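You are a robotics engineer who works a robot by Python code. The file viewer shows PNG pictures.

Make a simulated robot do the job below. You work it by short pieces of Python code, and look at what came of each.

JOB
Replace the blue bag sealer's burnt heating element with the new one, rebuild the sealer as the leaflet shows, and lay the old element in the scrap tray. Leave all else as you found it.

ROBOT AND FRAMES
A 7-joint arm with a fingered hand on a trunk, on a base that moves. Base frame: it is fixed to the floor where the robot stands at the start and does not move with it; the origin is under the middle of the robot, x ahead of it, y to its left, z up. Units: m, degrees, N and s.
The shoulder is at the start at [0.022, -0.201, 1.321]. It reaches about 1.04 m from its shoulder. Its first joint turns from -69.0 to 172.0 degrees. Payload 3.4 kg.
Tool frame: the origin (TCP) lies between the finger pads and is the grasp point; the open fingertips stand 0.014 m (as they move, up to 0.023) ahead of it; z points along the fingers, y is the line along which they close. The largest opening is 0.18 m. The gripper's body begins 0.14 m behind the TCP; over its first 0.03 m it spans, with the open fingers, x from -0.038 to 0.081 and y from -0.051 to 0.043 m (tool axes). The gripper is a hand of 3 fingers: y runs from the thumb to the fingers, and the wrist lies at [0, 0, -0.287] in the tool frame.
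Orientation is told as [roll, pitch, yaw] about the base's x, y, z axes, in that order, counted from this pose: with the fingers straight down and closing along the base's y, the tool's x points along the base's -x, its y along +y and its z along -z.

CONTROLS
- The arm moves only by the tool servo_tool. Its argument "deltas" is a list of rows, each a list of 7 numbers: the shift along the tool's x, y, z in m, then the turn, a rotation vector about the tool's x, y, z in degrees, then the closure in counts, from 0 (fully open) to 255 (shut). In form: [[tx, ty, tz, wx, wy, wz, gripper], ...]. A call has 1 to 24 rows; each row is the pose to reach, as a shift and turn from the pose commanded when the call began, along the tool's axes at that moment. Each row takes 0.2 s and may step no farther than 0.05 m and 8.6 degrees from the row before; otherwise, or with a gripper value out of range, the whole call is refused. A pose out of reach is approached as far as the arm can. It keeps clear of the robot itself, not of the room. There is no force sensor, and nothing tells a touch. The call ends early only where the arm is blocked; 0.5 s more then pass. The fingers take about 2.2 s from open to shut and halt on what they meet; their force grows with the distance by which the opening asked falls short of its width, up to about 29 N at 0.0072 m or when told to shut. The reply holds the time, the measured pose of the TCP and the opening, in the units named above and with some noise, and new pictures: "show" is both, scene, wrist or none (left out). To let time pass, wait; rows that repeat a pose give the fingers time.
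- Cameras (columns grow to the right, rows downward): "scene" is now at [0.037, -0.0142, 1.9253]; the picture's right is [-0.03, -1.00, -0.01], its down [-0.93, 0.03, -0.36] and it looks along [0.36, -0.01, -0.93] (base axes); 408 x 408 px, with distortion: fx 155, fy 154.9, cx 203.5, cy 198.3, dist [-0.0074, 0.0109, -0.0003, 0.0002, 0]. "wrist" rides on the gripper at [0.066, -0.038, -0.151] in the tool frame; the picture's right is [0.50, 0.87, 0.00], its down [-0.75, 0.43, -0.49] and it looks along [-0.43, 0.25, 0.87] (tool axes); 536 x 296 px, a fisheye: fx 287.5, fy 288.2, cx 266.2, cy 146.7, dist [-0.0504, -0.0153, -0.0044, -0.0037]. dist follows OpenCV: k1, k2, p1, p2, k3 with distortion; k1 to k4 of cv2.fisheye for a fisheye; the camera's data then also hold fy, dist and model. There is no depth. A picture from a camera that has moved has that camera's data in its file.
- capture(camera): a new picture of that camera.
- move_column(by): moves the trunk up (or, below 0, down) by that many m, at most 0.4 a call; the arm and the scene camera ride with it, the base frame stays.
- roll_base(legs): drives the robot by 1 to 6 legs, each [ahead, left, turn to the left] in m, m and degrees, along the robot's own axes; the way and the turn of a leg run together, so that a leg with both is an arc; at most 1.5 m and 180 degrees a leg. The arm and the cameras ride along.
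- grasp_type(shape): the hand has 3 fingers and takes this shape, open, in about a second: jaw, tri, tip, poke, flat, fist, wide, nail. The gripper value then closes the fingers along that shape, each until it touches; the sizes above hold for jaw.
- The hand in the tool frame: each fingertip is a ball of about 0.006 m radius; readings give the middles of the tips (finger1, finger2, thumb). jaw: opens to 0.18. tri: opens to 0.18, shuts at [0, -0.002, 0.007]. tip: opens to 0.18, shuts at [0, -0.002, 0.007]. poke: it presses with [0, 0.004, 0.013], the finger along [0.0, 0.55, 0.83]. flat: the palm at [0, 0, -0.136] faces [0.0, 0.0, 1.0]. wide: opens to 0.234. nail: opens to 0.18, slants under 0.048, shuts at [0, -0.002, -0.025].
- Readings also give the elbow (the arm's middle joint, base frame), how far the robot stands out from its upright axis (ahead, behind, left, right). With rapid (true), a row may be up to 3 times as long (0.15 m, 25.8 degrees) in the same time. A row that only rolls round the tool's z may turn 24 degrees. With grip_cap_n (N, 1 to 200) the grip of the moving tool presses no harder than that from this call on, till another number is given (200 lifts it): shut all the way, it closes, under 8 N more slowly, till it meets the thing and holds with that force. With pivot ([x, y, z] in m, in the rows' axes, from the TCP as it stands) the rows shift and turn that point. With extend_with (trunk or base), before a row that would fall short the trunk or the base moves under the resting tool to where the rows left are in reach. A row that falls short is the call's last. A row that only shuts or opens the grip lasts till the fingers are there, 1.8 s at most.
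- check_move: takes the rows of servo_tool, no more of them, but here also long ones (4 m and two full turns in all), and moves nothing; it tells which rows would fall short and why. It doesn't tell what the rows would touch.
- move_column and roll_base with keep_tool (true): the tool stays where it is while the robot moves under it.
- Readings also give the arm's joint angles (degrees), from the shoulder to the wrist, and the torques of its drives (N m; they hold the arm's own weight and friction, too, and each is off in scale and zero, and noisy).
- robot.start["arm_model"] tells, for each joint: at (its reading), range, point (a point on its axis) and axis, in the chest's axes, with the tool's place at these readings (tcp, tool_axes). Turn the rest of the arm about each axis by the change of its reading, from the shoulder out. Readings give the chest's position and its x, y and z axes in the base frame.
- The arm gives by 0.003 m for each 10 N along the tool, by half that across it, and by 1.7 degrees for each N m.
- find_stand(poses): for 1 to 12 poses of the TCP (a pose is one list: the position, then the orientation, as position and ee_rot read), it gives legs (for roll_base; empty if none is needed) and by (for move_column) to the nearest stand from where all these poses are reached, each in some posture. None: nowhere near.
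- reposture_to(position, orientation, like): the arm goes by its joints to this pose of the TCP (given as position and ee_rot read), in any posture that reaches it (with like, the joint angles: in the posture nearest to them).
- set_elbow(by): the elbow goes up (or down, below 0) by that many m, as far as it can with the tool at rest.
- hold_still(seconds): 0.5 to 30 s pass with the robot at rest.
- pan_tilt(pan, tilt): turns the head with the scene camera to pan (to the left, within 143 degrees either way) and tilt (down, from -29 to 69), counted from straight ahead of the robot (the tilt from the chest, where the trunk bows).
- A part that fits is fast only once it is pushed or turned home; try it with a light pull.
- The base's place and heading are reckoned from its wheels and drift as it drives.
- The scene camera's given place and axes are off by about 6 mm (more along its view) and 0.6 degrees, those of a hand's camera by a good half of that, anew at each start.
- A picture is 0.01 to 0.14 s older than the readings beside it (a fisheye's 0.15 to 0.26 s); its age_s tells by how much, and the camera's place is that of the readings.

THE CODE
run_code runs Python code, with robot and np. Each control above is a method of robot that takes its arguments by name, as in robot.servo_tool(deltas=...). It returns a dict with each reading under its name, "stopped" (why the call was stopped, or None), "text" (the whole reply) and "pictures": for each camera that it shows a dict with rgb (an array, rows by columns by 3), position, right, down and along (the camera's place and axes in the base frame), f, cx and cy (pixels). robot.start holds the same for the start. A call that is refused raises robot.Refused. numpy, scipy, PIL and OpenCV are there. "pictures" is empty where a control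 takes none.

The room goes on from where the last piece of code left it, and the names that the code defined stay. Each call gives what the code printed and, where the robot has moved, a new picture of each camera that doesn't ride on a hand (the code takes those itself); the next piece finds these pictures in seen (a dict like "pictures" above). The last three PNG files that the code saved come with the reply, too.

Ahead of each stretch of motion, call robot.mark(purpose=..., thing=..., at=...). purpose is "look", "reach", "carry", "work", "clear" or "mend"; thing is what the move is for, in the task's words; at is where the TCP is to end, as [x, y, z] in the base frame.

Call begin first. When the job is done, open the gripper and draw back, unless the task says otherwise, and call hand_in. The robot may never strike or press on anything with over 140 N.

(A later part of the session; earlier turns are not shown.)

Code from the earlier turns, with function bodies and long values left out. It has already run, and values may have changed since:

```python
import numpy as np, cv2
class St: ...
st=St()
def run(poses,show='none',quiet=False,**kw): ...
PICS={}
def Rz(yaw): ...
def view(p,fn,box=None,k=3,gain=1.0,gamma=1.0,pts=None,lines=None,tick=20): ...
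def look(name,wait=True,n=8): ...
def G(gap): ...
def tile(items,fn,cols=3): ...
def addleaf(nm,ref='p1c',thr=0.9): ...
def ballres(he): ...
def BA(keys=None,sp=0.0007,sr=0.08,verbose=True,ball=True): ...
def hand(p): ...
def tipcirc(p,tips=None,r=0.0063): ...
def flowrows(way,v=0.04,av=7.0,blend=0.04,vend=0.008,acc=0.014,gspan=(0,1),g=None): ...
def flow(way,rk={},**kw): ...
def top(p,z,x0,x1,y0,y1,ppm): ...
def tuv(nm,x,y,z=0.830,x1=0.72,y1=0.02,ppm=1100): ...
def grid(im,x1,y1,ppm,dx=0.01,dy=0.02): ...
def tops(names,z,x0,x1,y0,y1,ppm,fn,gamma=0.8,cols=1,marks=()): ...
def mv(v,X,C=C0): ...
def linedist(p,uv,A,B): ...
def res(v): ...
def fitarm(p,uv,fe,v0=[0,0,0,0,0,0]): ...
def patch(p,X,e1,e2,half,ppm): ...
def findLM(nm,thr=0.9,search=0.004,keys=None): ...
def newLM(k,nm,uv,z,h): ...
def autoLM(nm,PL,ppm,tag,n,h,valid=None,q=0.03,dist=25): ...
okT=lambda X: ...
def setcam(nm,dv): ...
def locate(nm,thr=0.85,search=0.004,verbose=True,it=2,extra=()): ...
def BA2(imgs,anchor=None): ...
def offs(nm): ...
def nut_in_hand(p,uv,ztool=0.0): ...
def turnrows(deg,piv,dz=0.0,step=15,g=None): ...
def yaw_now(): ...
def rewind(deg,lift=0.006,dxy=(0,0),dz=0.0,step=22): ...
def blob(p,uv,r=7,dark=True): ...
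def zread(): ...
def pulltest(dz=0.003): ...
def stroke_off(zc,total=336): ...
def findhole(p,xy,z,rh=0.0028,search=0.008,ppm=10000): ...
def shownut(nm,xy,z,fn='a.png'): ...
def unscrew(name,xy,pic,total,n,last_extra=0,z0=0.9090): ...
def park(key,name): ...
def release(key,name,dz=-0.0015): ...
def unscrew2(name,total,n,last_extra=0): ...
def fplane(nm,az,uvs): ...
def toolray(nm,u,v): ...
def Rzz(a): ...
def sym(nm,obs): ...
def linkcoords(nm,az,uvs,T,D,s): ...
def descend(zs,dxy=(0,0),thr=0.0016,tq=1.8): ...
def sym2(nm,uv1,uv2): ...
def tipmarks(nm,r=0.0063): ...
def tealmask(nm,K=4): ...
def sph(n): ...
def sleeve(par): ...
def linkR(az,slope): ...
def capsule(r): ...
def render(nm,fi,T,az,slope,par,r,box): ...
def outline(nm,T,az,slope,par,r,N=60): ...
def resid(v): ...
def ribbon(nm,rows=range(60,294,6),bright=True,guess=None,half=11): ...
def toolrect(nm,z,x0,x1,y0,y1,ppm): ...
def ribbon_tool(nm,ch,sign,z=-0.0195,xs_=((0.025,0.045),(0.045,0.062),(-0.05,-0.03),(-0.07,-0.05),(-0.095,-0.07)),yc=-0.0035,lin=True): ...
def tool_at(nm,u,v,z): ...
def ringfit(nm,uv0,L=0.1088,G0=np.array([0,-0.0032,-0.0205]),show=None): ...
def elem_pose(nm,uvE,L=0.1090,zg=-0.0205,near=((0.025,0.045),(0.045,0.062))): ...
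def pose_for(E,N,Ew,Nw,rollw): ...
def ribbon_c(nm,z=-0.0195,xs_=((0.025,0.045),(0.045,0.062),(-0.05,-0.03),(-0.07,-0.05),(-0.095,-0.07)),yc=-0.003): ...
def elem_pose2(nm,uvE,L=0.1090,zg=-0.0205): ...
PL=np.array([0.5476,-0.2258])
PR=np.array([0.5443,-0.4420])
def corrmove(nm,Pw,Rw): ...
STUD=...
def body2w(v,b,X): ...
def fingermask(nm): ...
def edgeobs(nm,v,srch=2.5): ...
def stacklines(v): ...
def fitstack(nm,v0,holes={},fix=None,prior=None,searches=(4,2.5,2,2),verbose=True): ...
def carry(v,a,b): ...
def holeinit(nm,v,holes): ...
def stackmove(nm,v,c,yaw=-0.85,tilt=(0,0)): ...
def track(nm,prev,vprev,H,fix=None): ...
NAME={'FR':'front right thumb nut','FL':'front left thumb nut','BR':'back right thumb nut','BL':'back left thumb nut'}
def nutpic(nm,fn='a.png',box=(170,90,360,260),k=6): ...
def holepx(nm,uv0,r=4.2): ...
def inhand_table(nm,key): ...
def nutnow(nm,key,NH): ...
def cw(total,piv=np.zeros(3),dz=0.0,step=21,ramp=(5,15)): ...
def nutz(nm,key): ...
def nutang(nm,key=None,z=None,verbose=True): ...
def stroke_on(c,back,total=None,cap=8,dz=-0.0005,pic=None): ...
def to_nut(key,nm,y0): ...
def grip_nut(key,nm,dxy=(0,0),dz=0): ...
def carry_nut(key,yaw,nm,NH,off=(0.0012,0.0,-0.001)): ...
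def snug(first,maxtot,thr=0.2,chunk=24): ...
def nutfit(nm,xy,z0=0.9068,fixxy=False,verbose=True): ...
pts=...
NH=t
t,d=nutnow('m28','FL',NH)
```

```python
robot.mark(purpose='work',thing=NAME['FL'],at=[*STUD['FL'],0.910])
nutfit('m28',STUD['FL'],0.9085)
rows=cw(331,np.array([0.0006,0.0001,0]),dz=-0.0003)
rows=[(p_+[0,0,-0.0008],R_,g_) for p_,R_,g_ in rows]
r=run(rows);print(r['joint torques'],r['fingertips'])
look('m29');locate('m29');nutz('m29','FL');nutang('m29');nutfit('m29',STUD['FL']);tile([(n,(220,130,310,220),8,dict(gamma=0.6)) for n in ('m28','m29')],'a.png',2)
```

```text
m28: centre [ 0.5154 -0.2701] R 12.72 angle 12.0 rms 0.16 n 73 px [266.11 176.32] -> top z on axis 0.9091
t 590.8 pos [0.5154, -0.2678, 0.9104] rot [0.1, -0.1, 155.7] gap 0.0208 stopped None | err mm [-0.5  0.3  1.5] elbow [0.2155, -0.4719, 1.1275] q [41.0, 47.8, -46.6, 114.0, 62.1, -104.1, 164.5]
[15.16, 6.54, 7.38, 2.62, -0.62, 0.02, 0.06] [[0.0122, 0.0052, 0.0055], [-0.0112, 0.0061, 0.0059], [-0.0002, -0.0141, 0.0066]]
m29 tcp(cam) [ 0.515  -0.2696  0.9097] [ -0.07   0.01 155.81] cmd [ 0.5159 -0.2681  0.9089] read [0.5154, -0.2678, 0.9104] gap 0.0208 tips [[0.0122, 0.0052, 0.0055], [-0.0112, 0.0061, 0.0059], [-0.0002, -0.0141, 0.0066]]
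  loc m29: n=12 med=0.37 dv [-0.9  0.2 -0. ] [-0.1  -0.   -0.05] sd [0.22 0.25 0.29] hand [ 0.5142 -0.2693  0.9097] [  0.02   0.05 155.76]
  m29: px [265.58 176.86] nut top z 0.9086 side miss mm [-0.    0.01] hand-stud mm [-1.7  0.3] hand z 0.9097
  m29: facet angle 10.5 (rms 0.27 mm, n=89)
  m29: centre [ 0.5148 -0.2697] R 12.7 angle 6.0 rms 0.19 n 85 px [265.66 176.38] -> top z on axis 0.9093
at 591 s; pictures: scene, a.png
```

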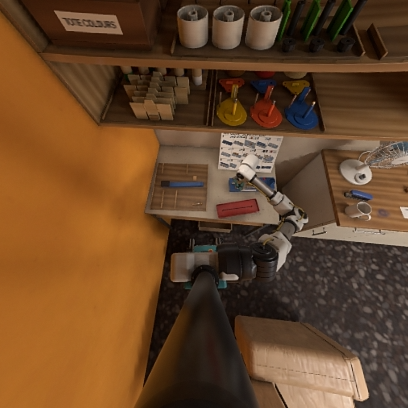

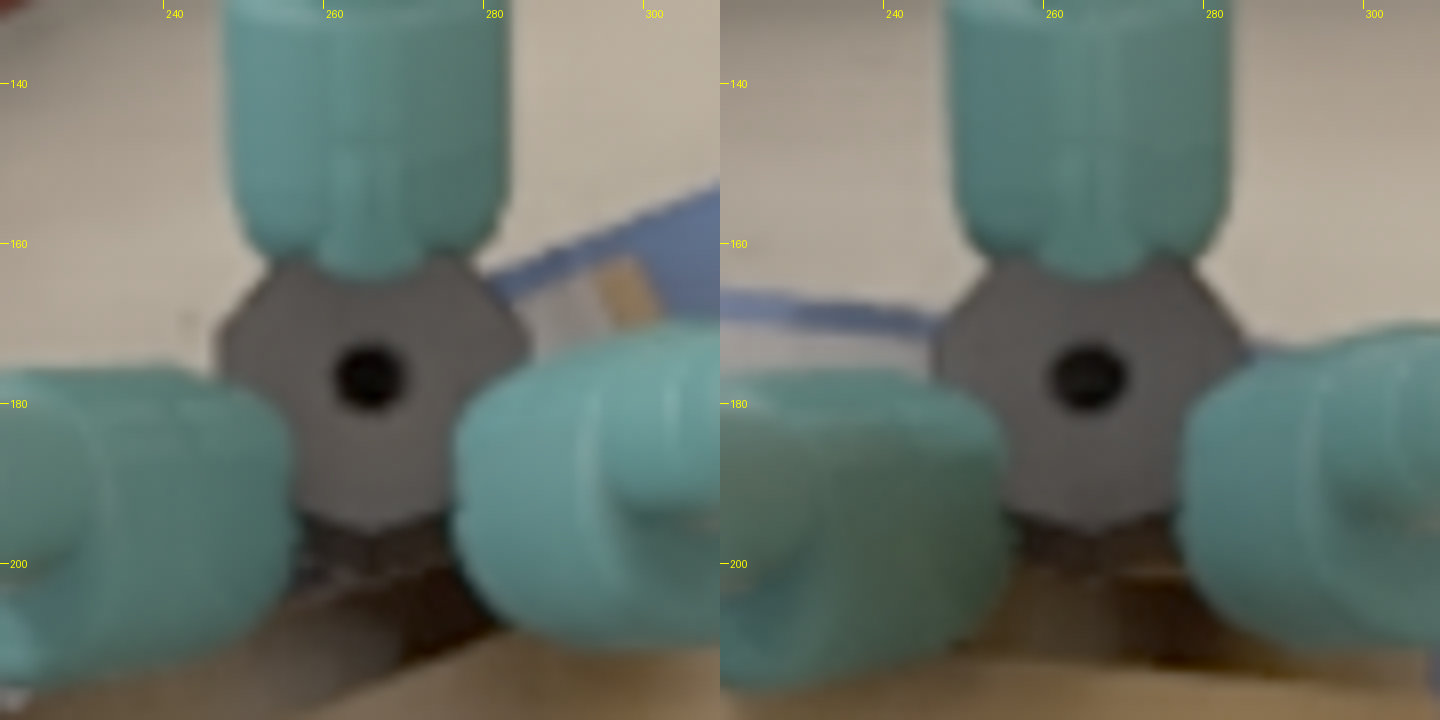

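```python
cFL=np.array([0.5167,-0.2685,0.9092])
for i in range(2):
    r=stroke_on(cFL+[0,0,-0.0002*i],330,pic=f'm30{i}')
    if r['stopped'] or r['joint torques'][6]>0.13: break
if not r['stopped'] and r['joint torques'][6]<=0.13:
    r=stroke_on(cFL,330,168,cap=12,dz=-0.0003,pic='m302')
    tot=snug(168,320)
look('m31');locate('m31');nutz('m31','FL');nutang('m31');print(tot,st.last['joint torques'])
for n in ('m300','m301','m302'):
    if n in PICS: locate(n,verbose=False);nutfit(n,STUD['FL'])
nutfit('m31',STUD['FL'])
tile([(n,(220,130,310,220),4.4,dict(gamma=0.6)) for n in ('m300','m301','m302','m31') if n in PICS],'a.png',4)
```

```text
grip [[0.0147, 0.0096, 0.0067], [-0.0145, 0.0074, 0.0073], [0.0, -0.0163, 0.0071]] [17.14, 5.84, 9.45, 1.59, -0.82, -0.25, -0.01]
m300 tcp(cam) [ 0.5177 -0.269   0.9088] [ -0.21   0.21 125.95] cmd [ 0.5167 -0.2685  0.9092] read [0.5165, -0.2667, 0.9087] gap 0.0208 tips [[0.0147, 0.0096, 0.0067], [-0.0145, 0.0074, 0.0073], [0.0, -0.0163, 0.0071]]
  m300: facet angle 11.5 (rms 0.17 mm, n=113)
t 602.0 pos [0.5161, -0.2668, 0.9087] rot [-0.2, -0.2, 155.8] gap 0.0193 stopped None | err mm [-0.6  1.7 -0. ] elbow [0.2179, -0.4703, 1.1271] q [40.4, 47.4, -45.9, 113.9, 61.7, -104.5, 164.3]
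  end  [[0.0133, 0.0056, 0.0063], [-0.0117, 0.005, 0.0051], [0.0004, -0.0119, 0.0064]] [17.99, 9.32, 9.76, 2.67, -1.39, -0.42, 0.06]
  grip [[0.0122, 0.0079, 0.0068], [-0.0121, 0.0069, 0.0075], [0.0002, -0.0144, 0.0071]] [20.12, 4.03, 11.25, 1.58, -1.11, 0.47, -0.01]
m301 tcp(cam) [ 0.5138 -0.269   0.9077] [  0.18  -0.05 125.81] cmd [ 0.5167 -0.2685  0.909 ] read [0.5162, -0.2677, 0.9088] gap 0.0181 tips [[0.0122, 0.0079, 0.0068], [-0.0121, 0.0069, 0.0075], [0.0002, -0.0144, 0.0071]]
  m301: facet angle 7.0 (rms 0.18 mm, n=87)
t 613.4 pos [0.516, -0.269, 0.9085] rot [0.0, 0.0, 156.0] gap 0.0172 stopped None | err mm [-0.7 -0.5 -0. ] elbow [0.2145, -0.466, 1.1194] q [39.4, 46.7, -44.6, 114.0, 60.7, -105.3, 163.5]
  end  [[0.0101, 0.0066, 0.0063], [-0.0103, 0.0055, 0.0059], [0.0005, -0.014, 0.006]] [17.11, 6.55, 8.77, 4.74, -0.29, 0.17, 0.03]
  grip [[0.0137, 0.007, 0.0068], [-0.0123, 0.0075, 0.0071], [-0.0002, -0.0152, 0.0067]] [18.4, 4.91, 9.97, 2.02, -0.84, -0.18, 0.01]
m302 tcp(cam) [ 0.5157 -0.2682  0.9087] [  0.01   0.04 125.9 ] cmd [ 0.5167 -0.2685  0.9092] read [0.5158, -0.2666, 0.9096] gap 0.0183 tips [[0.0137, 0.007, 0.0068], [-0.0123, 0.0075, 0.0071], [-0.0002, -0.0152, 0.0067]]
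  m302: facet angle 8.5 (rms 0.16 mm, n=89)
t 623.6 pos [0.5157, -0.2666, 0.9093] rot [0.3, 0.0, -41.8] gap 0.0174 stopped None | err mm [-1.   1.9  0.4] elbow [0.2271, -0.4956, 1.1828] q [52.2, 53.9, -62.2, 114.8, 68.4, -94.7, 6.3]
  end  [[0.0099, 0.007, 0.0073], [-0.013, 0.0065, 0.007], [-0.0003, -0.0132, 0.0058]] [17.86, 7.46, 9.48, 1.98, -0.38, -0.45, 0.02]
   192 [18.8, 8.18, 10.01, 1.44, -1.57, -0.64, 0.08] 0.0178
   216 [19.27, 8.05, 11.12, 2.45, -1.52, -0.44, 0.06] 0.016
   240 [18.94, 8.18, 10.43, 2.87, -1.37, -0.52, 0.16] 0.0153
   264 [17.31, 9.85, 9.87, 2.42, -1.21, -1.12, 0.21] 0.0152
m31 tcp(cam) [ 0.516  -0.2684  0.9088] [   0.21    0.14 -137.63] cmd [ 0.5167 -0.2685  0.9089] read [0.5172, -0.2667, 0.9077] gap 0.0152 tips [[0.0125, 0.0051, 0.0072], [-0.0109, 0.0076, 0.0072], [0.0008, -0.0123, 0.0051]]
  loc m31: n=18 med=0.20 dv [-0.5 -0.2 -0.9] [ 0.1  -0.05  0.02] sd [0.23 0.17 0.28] hand [ 0.5155 -0.2686  0.9079] [   0.17    0.24 -137.61]
  m31: px [264.02 172.2 ] nut top z 0.9081 side miss mm [ 0.64 -0.17] hand-stud mm [-0.4  1. ] hand z 0.9079
  m31: facet angle 28.0 (rms 0.28 mm, n=78)
264 [17.57, 9.52, 9.29, 2.23, -1.19, -1.29, 0.24]
  m300: centre [ 0.5151 -0.2693] R 12.74 angle 5.0 rms 0.17 n 109 px [264.8  174.73] -> top z on axis 0.9087
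  m301: centre [ 0.515  -0.2693] R 12.75 angle 11.0 rms 0.15 n 84 px [267.32 174.06] -> top z on axis 0.9089
  m302: centre [ 0.5155 -0.2697] R 12.67 angle 9.0 rms 0.14 n 85 px [265.55 176.08] -> top z on axis 0.9075
  m31: centre [ 0.5159 -0.2695] R 12.64 angle 11.0 rms 0.18 n 72 px [265.2  173.28] -> top z on axis 0.9065
at 629 s; pictures: scene, a.png
```

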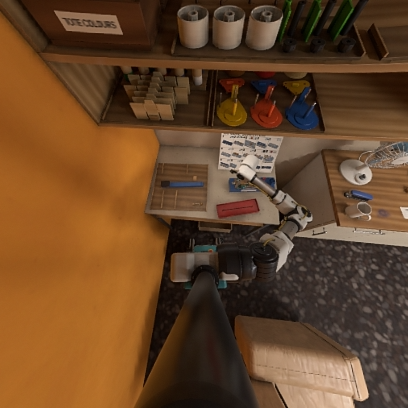

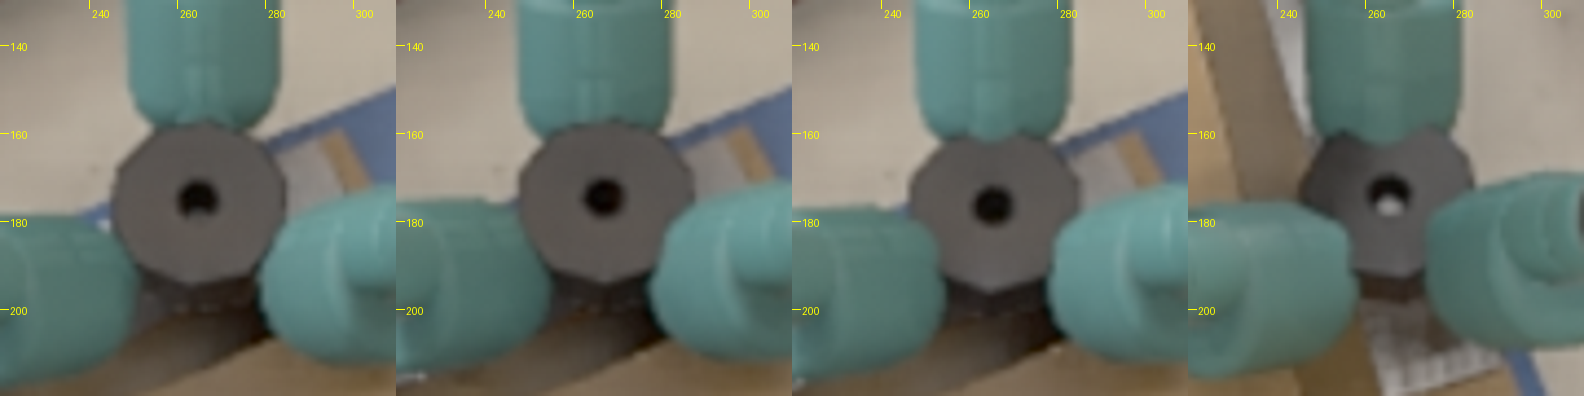

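```python
r=run(cw(16,ramp=(8,),step=8),quiet=True);print(r['joint torques'])
rise=pulltest(0.003);print(st.last['joint torques'])
robot.mark(purpose='clear',thing=NAME['FL'],at=[*STUD['FL'],0.95])
run([(st.p+[0,0,0.0015],st.R,G(0.029))],quiet=True)
look('m32',wait=False);locate('m32');nutfit('m32',STUD['FL'])
for k_ in('FR','BL'):
    try: nutfit('m32',STUD[k_],0.9072)
    except Exception as e: print(e)
view('m32','a.png',k=3,gamma=0.8)
```

```text
[17.49, 6.66, 9.42, 3.08, -0.66, -0.29, 0.25]
   pull: rise 0.2 of 3.0 mm, torque +2.0
[19.49, 7.17, 10.68, 5.39, -0.28, -0.16, 0.26]
m32 tcp(cam) [ 0.5169 -0.2687  0.9128] [   0.14    0.32 -153.87] cmd [ 0.5167 -0.2685  0.9134] read [0.5169, -0.2671, 0.9123] gap 0.0237 tips [[0.012, 0.0111, 0.0072], [-0.0128, 0.0089, 0.0067], [-0.0003, -0.0166, 0.0063]]
  loc m32: n=15 med=0.19 dv [-1.3 -1.4 -0.8] [ 0.03 -0.01  0.07] sd [0.21 0.2  0.22] hand [ 0.5156 -0.2701  0.912 ] [   0.12    0.35 -153.8 ]
  m32: centre [ 0.5159 -0.2698] R 12.54 angle 7.0 rms 0.15 n 95 px [266.28 177.59] -> top z on axis 0.9072
  m32: centre [ 0.5141 -0.3987] R 12.62 angle 31.0 rms 0.23 n 180 px [184.47  60.6 ] -> top z on axis 0.9067
  m32: centre [ 0.5778 -0.2707] R 12.67 angle 21.0 rms 0.23 n 180 px [180.13 228.34] -> top z on axis 0.908
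at 631 s; pictures: scene, a.png
```

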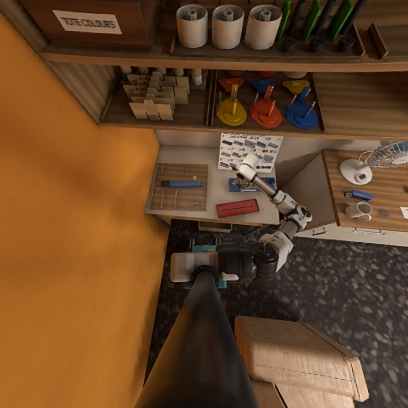

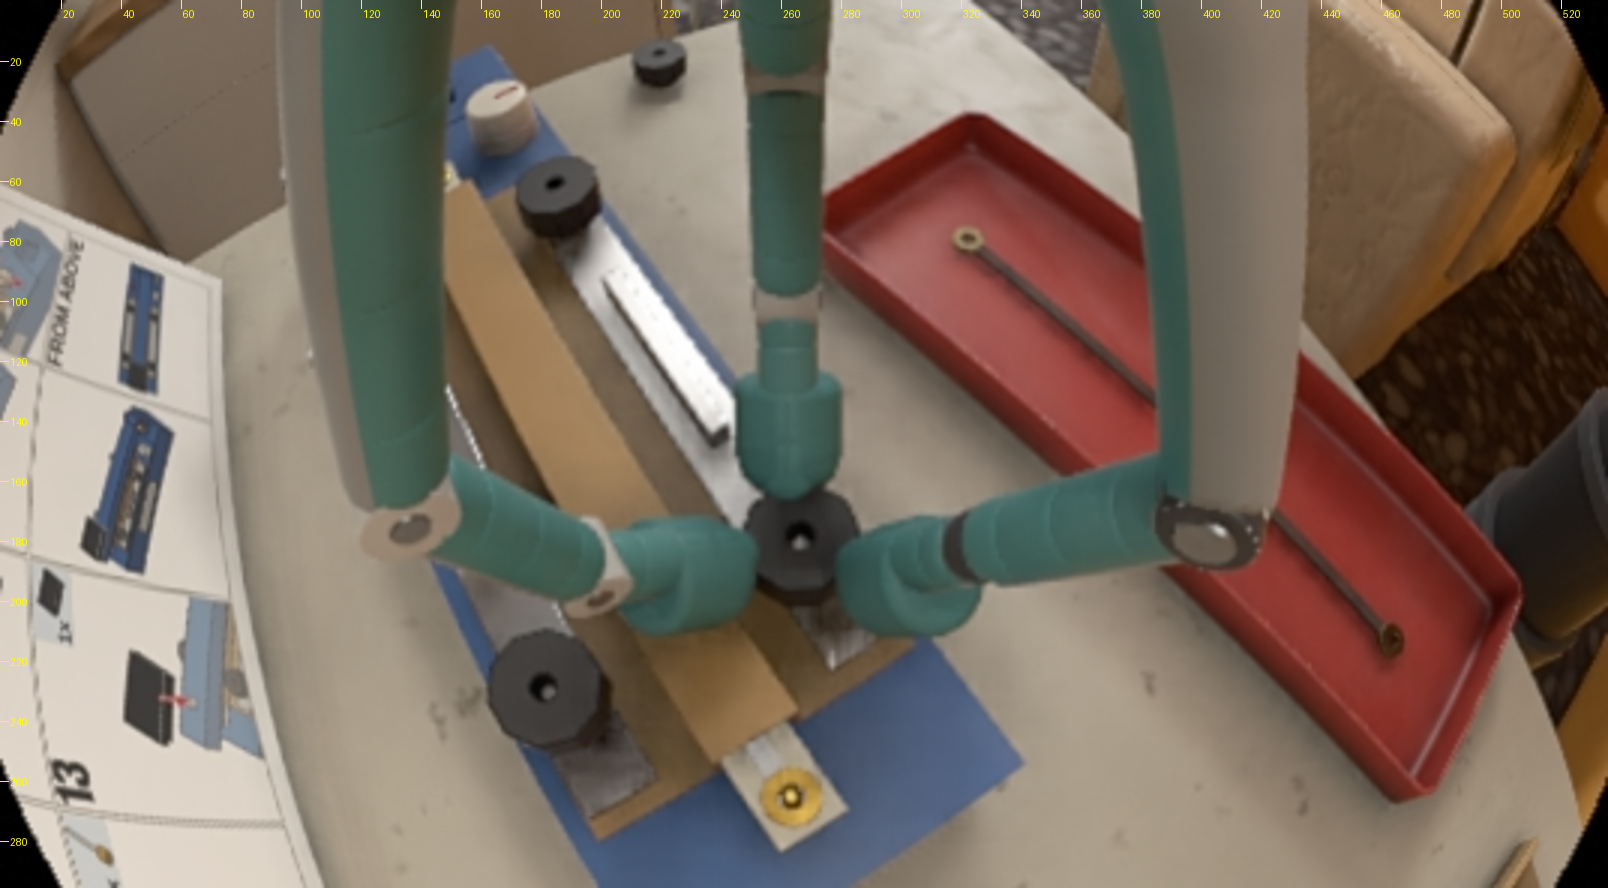

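```python
h,P=to_nut('BR','m33',-154)
```

```text
t 638.1 pos [0.4261, -0.524, 0.8505] rot [-0.1, -0.2, 29.7] gap 0.0329 stopped None | err mm [0.4 0.4 0.8] elbow [0.0814, -0.5801, 1.2658] q [32.6, 81.8, -55.1, 108.3, 75.3, -71.0, -93.2]
m33 tcp(cam) [ 0.425  -0.5265  0.8516] [-0.16 -0.06 29.72] cmd [ 0.4257 -0.5244  0.8497] read [0.4266, -0.5238, 0.8507] gap 0.0329 tips [[0.0202, 0.0124, 0.0087], [-0.0199, 0.0125, 0.0071], [-0.0002, -0.0229, 0.0069]]
  loc m33: n=5 med=0.37 dv [ 0.7  1.1 -1. ] [-0.01 -0.    0.06] sd [0.29 0.22 0.31] hand [ 0.4258 -0.5253  0.8506] [-0.17 -0.06 29.78]
hole [ 0.4244 -0.5248] 4.8 off from hand mm [-1.4  0.6] hand z 0.8505857642131059
at 639 s; pictures: scene, a.png
```

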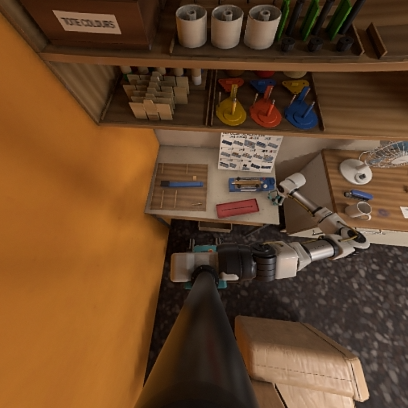

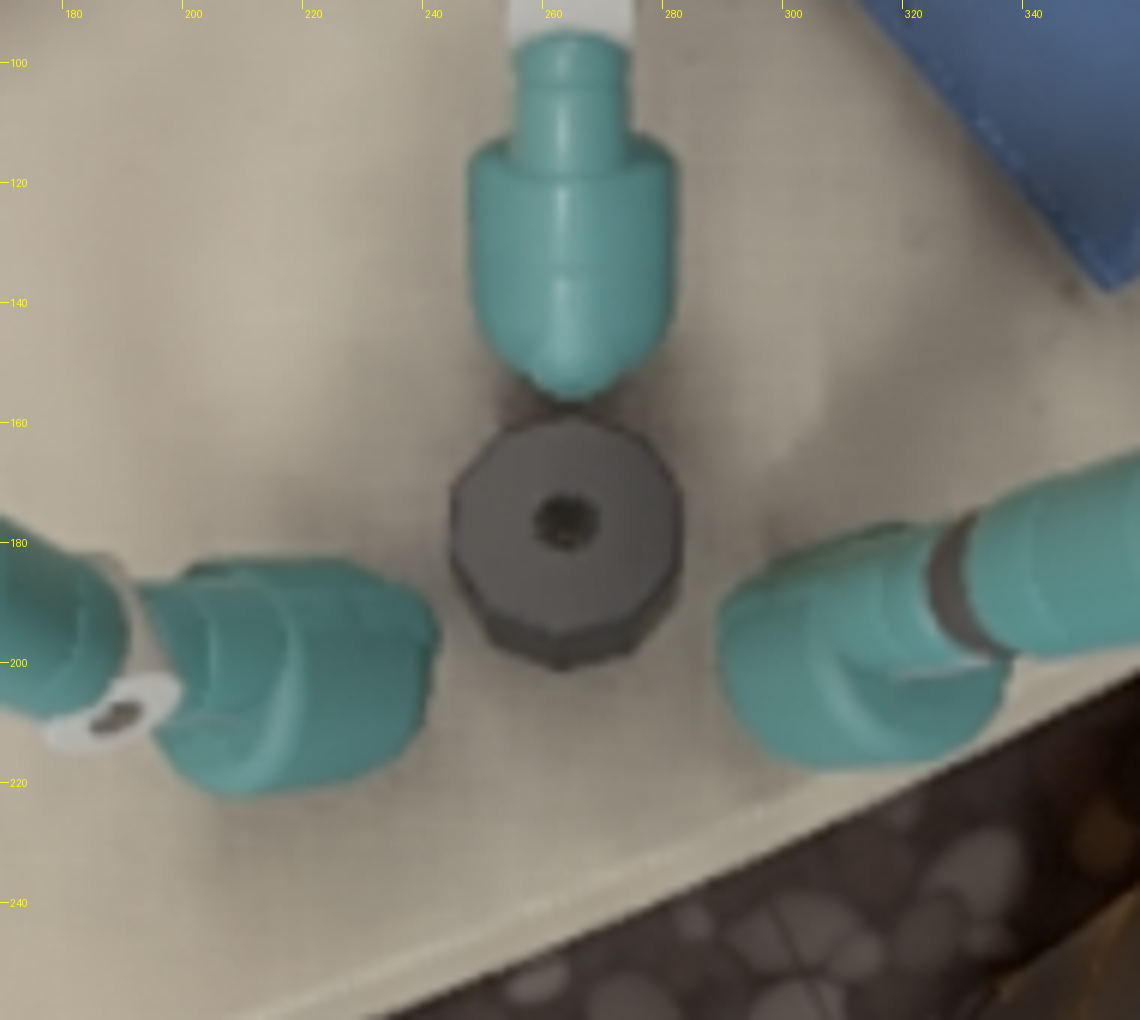

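```python
NH=grip_nut('BR','m34',dxy=(-0.0009,0.0003),dz=-0.0011)
t,d=carry_nut('BR',110,'m35',NH,off=(0.0012,0.0002,-0.001))
pts=[np.r_[STUD[k_],0.907] for k_ in('FR','BL','FL')]+[np.r_[PL[:2],0.897],np.r_[PR[:2],0.897]]
view('m35','a.png',k=3,gamma=0.8,pts=pts);tile([(n,(220,130,310,220),8,dict(gamma=0.6)) for n in ('m34','m35')],'b.png',2)
for k_ in('FR','BL','FL'):
    try: nutfit('m35',STUD[k_],0.9072)
    except Exception as e: print(e)
```

```text
m34 tcp(cam) [ 0.4236 -0.5255  0.8489] [-0.02 -0.04 29.76] cmd [ 0.4248 -0.5241  0.8486] read [0.4256, -0.5238, 0.8502] gap 0.0224 tips [[0.0137, 0.0086, 0.0073], [-0.0144, 0.0074, 0.0069], [-0.0001, -0.0147, 0.0058]]
  loc m34: n=5 med=0.31 dv [1.2 0.2 1. ] [-0.03 -0.06  0.04] sd [0.3  0.24 0.33] hand [ 0.4248 -0.5253  0.85  ] [-0.07 -0.08 29.8 ]
  nut in hand mm [-1.1   0.7   3.67] px [266.28 174.04]
  used [-0.8696  0.5563  3.0656]
t 643.5 pos [0.5786, -0.4006, 0.924] rot [0.0, 0.2, 109.9] gap 0.0211 stopped None | err mm [0.8 0.  1.1] elbow [0.2229, -0.5047, 1.1998] q [54.5, 56.4, -56.9, 95.7, 70.9, -93.8, -166.8]
m35 tcp(cam) [ 0.5776 -0.4017  0.9232] [ -0.09   0.16 109.83] cmd [ 0.5778 -0.4006  0.9229] read [0.5785, -0.4006, 0.924] gap 0.0211 tips [[0.0137, 0.0086, 0.0073], [-0.0144, 0.0074, 0.0069], [-0.0003, -0.0163, 0.0069]]
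  loc m35: n=10 med=0.25 dv [-0.8  0.1 -0. ] [-0.02 -0.05  0.06] sd [0.33 0.28 0.4 ] hand [ 0.5768 -0.4016  0.9231] [ -0.13   0.2  109.89]
  px [265.99 173.48] in hand [-1.11  0.91  3.07] top [ 0.5756 -0.4009  0.92  ] bottom - stud mm [-0.17 -0.75] bottom z 0.9042
  m35: centre [ 0.5145 -0.3991] R 12.63 angle 31.0 rms 0.23 n 180 px [215.18 122.01] -> top z on axis 0.9066
  m35: centre [ 0.5776 -0.2694] R 13.72 angle 20.0 rms 0.23 n 84 px [383.93  88.44] -> top z on axis 0.908
  m35: centre [ 0.5166 -0.2699] R 12.64 angle 1.0 rms 0.24 n 180 px [332.42  49.98] -> top z on axis 0.9067
at 644 s; pictures: scene, a.png, b.png
```

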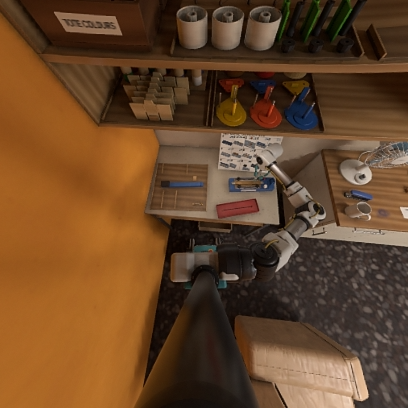

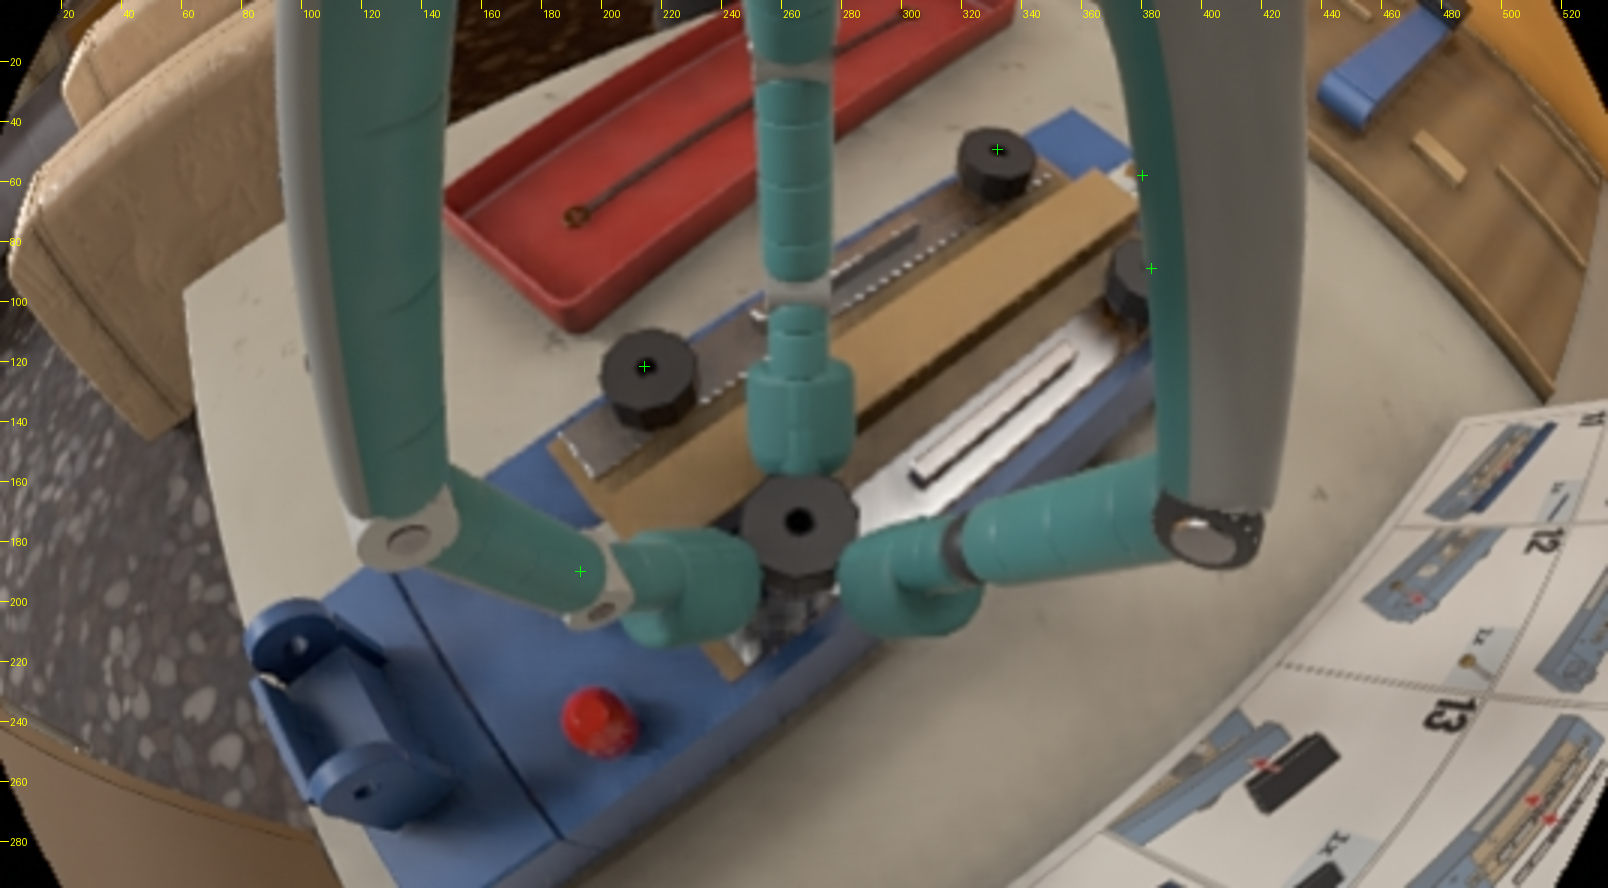

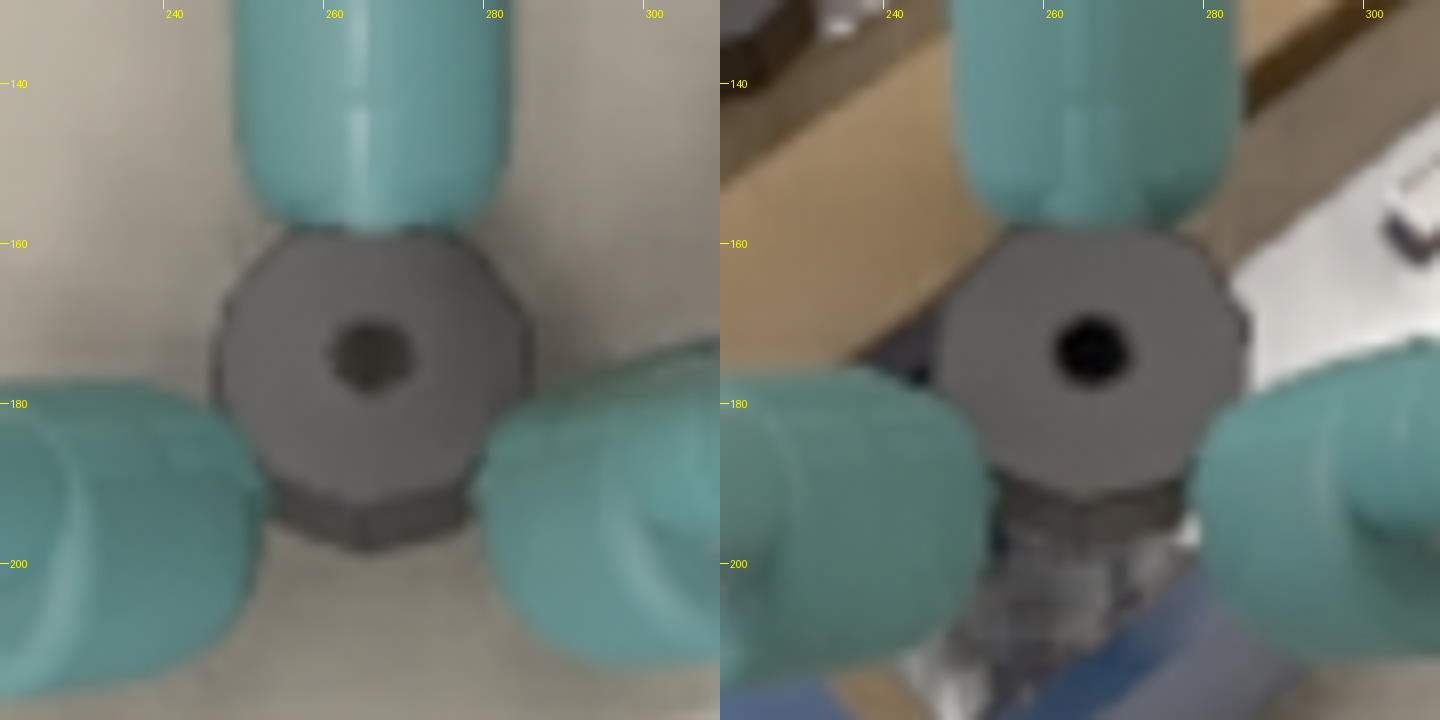

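```python
NH=t
run([(st.p+[0.0004,0.0005,-0.001],Rz(108),255)],quiet=True)
r=descend([0.9200,0.9175,0.9150,0.9125,0.9105,0.9090],tq=1.0,thr=0.0008)
look('m36');locate('m36');t,d=nutnow('m36','BR',NH);print(st.last['joint torques']);nutfit('m36',STUD['BR'],0.9085);nutfit('m36',STUD['FR'],0.9072);tile([(n,(220,130,310,220),8,dict(gamma=0.6)) for n in ('m35','m36')],'a.png',2)
```

```text
cmd z 0.9200 read 0.9218 err 1.8 tq [19.41, 8.0, 9.76, 1.46] tips z [0.0083, 0.0072, 0.0069]
m36 tcp(cam) [ 0.5773 -0.4012  0.9208] [ -0.12   0.06 108.03] cmd [ 0.5782 -0.4001  0.92  ] read [0.5765, -0.4006, 0.9222] gap 0.0201 tips [[0.0143, 0.0078, 0.0083], [-0.0139, 0.0098, 0.0072], [-0.0003, -0.0163, 0.0069]]
  loc m36: n=13 med=0.27 dv [-1.  -0.  -0.1] [-0.1  -0.06  0.07] sd [0.31 0.27 0.32] hand [ 0.5763 -0.4012  0.9207] [ -0.15   0.17 108.1 ]
  px [264.88 174.24] in hand [-0.33  1.24  3.07] top [ 0.575  -0.4013  0.9176] bottom - stud mm [-0.76 -1.1 ] bottom z 0.9018
[19.15, 7.73, 9.67, 1.73, -0.88, 0.02, -0.02]
  m36: centre [ 0.5739 -0.3991] R 13.2 angle 17.0 rms 0.33 n 127 px [266.58 176.82] -> top z on axis 0.9134
  m36: centre [ 0.5142 -0.3994] R 12.65 angle 30.0 rms 0.22 n 180 px [211.93 122.32] -> top z on axis 0.9067
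at 646 s; pictures: scene, a.png
```

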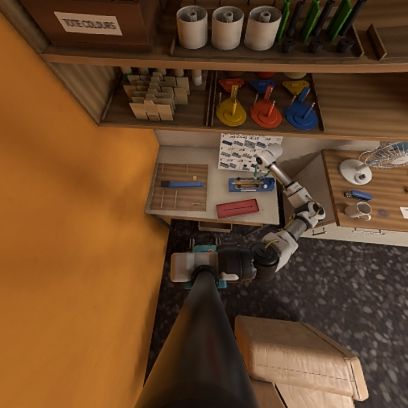

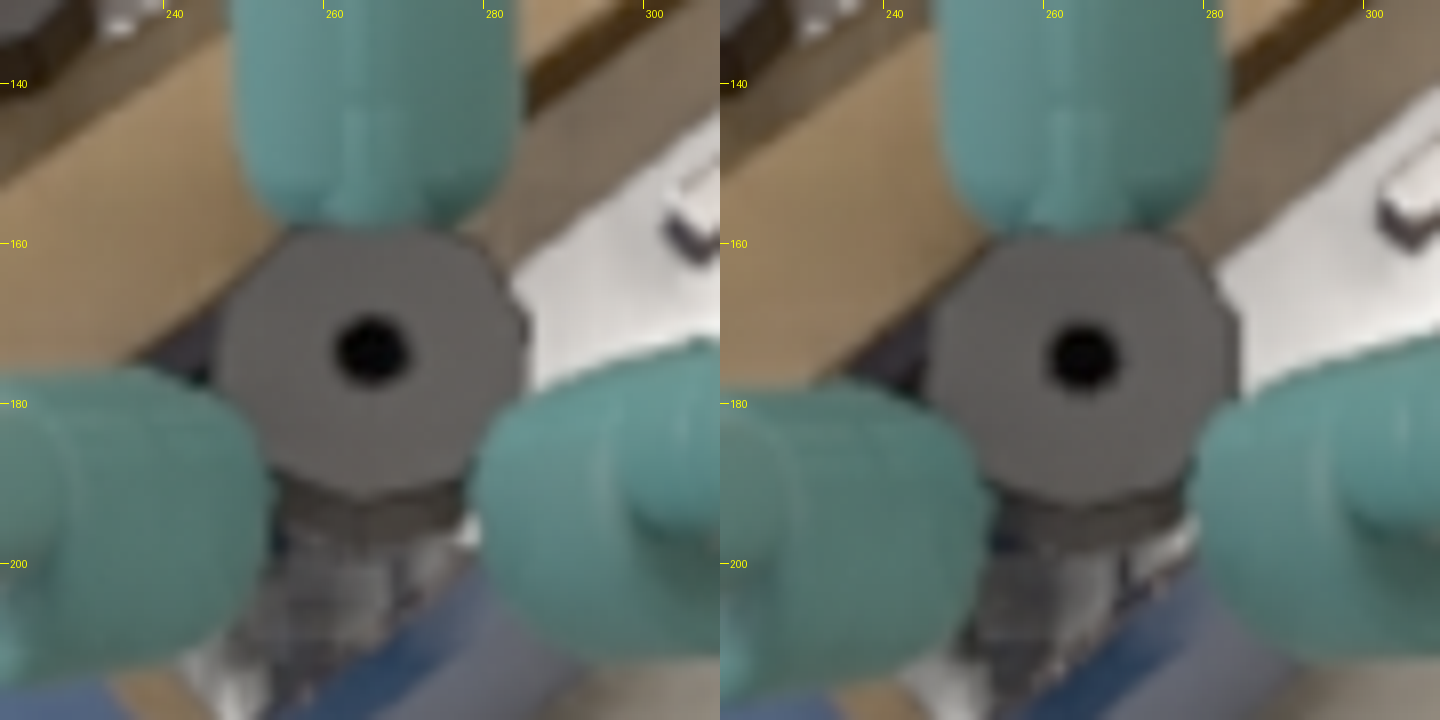

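```python
run([(st.p+[0.0008,0.0008,0.0],st.R,255)],quiet=True);print(st.last['position'],st.last['joint torques'])
r=descend([0.9175,0.9150,0.9125,0.9105,0.9090],tq=1.2,thr=0.0012)
look('m37');locate('m37');t,d=nutnow('m37','BR',NH);print(st.last['joint torques']);nutfit('m37',STUD['BR'],0.9085);nutfit('m37',STUD['FR'],0.9072);tile([(n,(220,130,310,220),8,dict(gamma=0.6)) for n in ('m36','m37')],'a.png',2)
```

```text
[0.5788, -0.3992, 0.9213] [19.25, 7.78, 9.69, 1.48, -0.91, -0.1, -0.04]
  cmd z 0.9175 read 0.9193 err 1.8 tq [18.14, 6.87, 9.11, 1.54] tips z [0.0069, 0.0072, 0.0069]
  cmd z 0.9150 read 0.9163 err 1.3 tq [18.58, 7.25, 9.6, 1.68] tips z [0.0065, 0.0072, 0.0069]
  cmd z 0.9125 read 0.9124 err -0.1 tq [18.77, 7.41, 9.39, 1.6] tips z [0.007, 0.0072, 0.0069]
  cmd z 0.9105 read 0.9114 err 0.9 tq [18.33, 5.66, 8.91, 2.1] tips z [0.007, 0.0072, 0.0066]
  cmd z 0.9090 read 0.9114 err 2.4 tq [17.54, 6.2, 8.63, 1.47] tips z [0.007, 0.0063, 0.0062]
m37 tcp(cam) [ 0.5781 -0.4012  0.9107] [  0.     0.06 108.11] cmd [ 0.579  -0.3993  0.909 ] read [0.5795, -0.3989, 0.9113] gap 0.0204 tips [[0.0123, 0.0076, 0.007], [-0.0137, 0.0083, 0.0063], [-0.0006, -0.013, 0.0062]]
  loc m37: n=9 med=0.24 dv [0.1 0.9 0.2] [-0.02 -0.04  0.03] sd [0.32 0.28 0.37] hand [ 0.5783 -0.4003  0.9109] [ -0.03   0.09 108.14]
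  px [263.92 171.98] in hand [-1.37  2.52  3.07] top [ 0.5754 -0.3998  0.9079] bottom - stud mm [-0.35  0.37] bottom z 0.8921
[17.82, 5.89, 8.62, 1.33, -0.59, 0.66, -0.03]
  m37: centre [ 0.5756 -0.3997] R 12.55 angle 24.0 rms 0.14 n 87 px [264.21 171.59] -> top z on axis 0.9095
  m37: centre [ 0.5143 -0.3994] R 12.67 angle 30.0 rms 0.22 n 180 px [207.27 113.81] -> top z on axis 0.9066
at 650 s; pictures: scene, a.png
```

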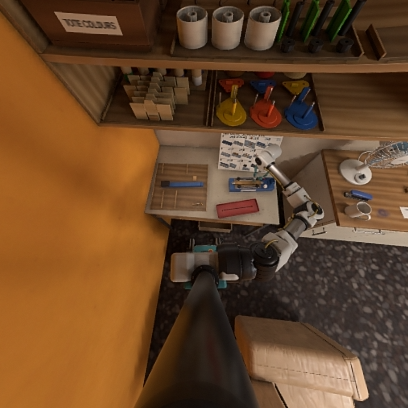

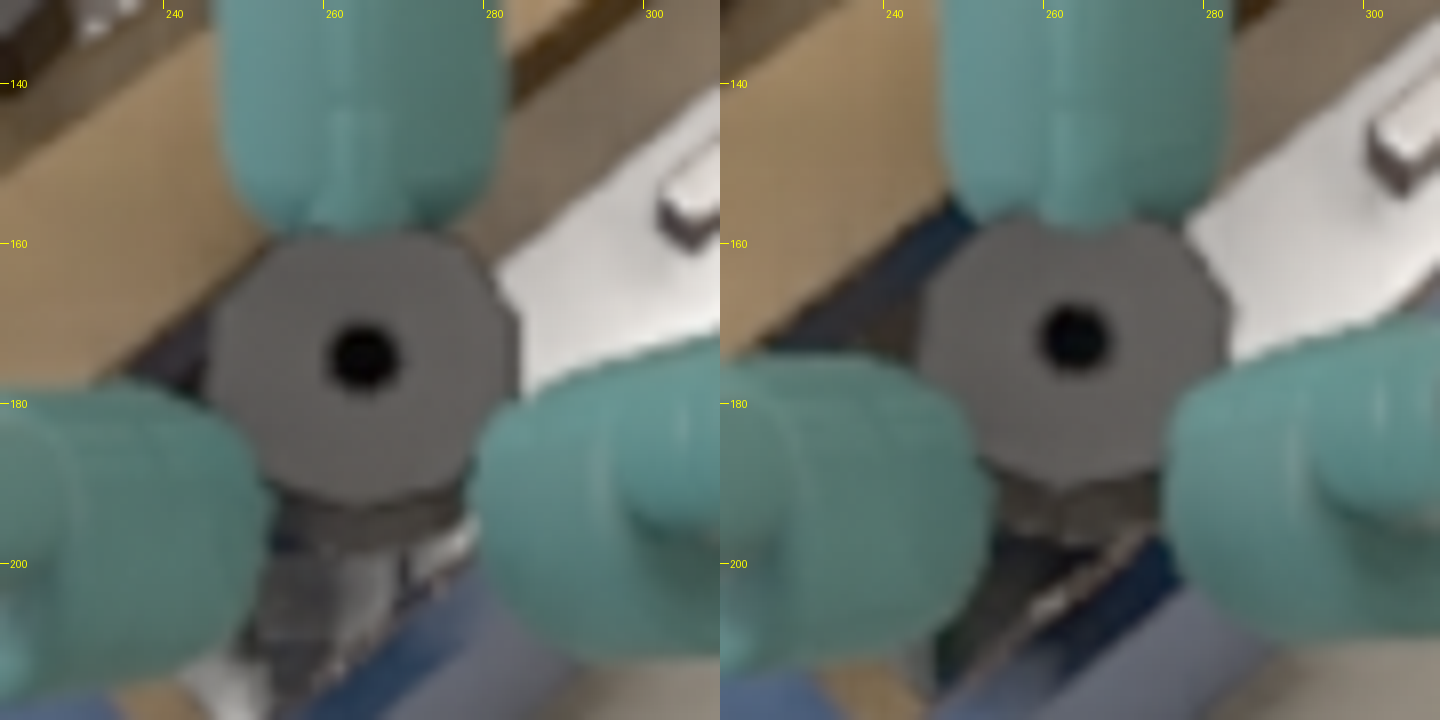

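```python
robot.mark(purpose='work',thing=NAME['BR'],at=[*STUD['BR'],0.910])
rows=cw(279,np.array([-0.0007,0.0014,0]),dz=-0.0003)
rows=[(p_+np.array([-0.0007,0,0])*min(1,(i+1)/3),R_,g_) for i,(p_,R_,g_) in enumerate(rows)]
r=run(rows);print(r['joint torques'],r['fingertips'])
look('m38');locate('m38');nutfit('m38',STUD['BR'],0.9085);nutz('m38','BR');print(st.p,offs('m38'))
tile([(n,(220,130,310,220),8,dict(gamma=0.6)) for n in ('m37','m38')],'a.png',2)
```

```text
t 653.6 pos [0.5771, -0.396, 0.9109] rot [0.0, 0.2, -171.0] gap 0.0203 stopped None | err mm [-0.1  1.6  2.2] elbow [0.221, -0.4696, 1.1331] q [41.1, 47.3, -35.9, 94.5, 58.8, -103.8, 108.8]
[16.85, 8.46, 6.45, 3.17, 0.02, -0.24, 0.04] [[0.0123, 0.0076, 0.007], [-0.0132, 0.0092, 0.0064], [-0.0006, -0.013, 0.0062]]
m38 tcp(cam) [ 0.5757 -0.3981  0.9105] [  -0.1     0.2  -171.02] cmd [ 0.5772 -0.3976  0.9087] read [0.5772, -0.3961, 0.9109] gap 0.0208 tips [[0.0123, 0.0076, 0.007], [-0.0135, 0.0082, 0.0059], [-0.0006, -0.013, 0.0062]]
  loc m38: n=11 med=0.11 dv [ 0.7 -0.3 -0.4] [-0.02 -0.04  0.03] sd [0.23 0.29 0.23] hand [ 0.5765 -0.3984  0.9101] [  -0.07    0.24 -170.99]
  m38: centre [ 0.5758 -0.4007] R 12.58 angle 1.0 rms 0.22 n 91 px [264.08 171.58] -> top z on axis 0.9093
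  m38: px [264.16 171.98] nut top z 0.9088 side miss mm [ 0.22 -0.25] hand-stud mm [0.7 1.8] hand z 0.9101
[ 0.5772 -0.3976  0.9087] [ 0.0008  0.0008 -0.0014]
at 654 s; pictures: scene, a.png
```

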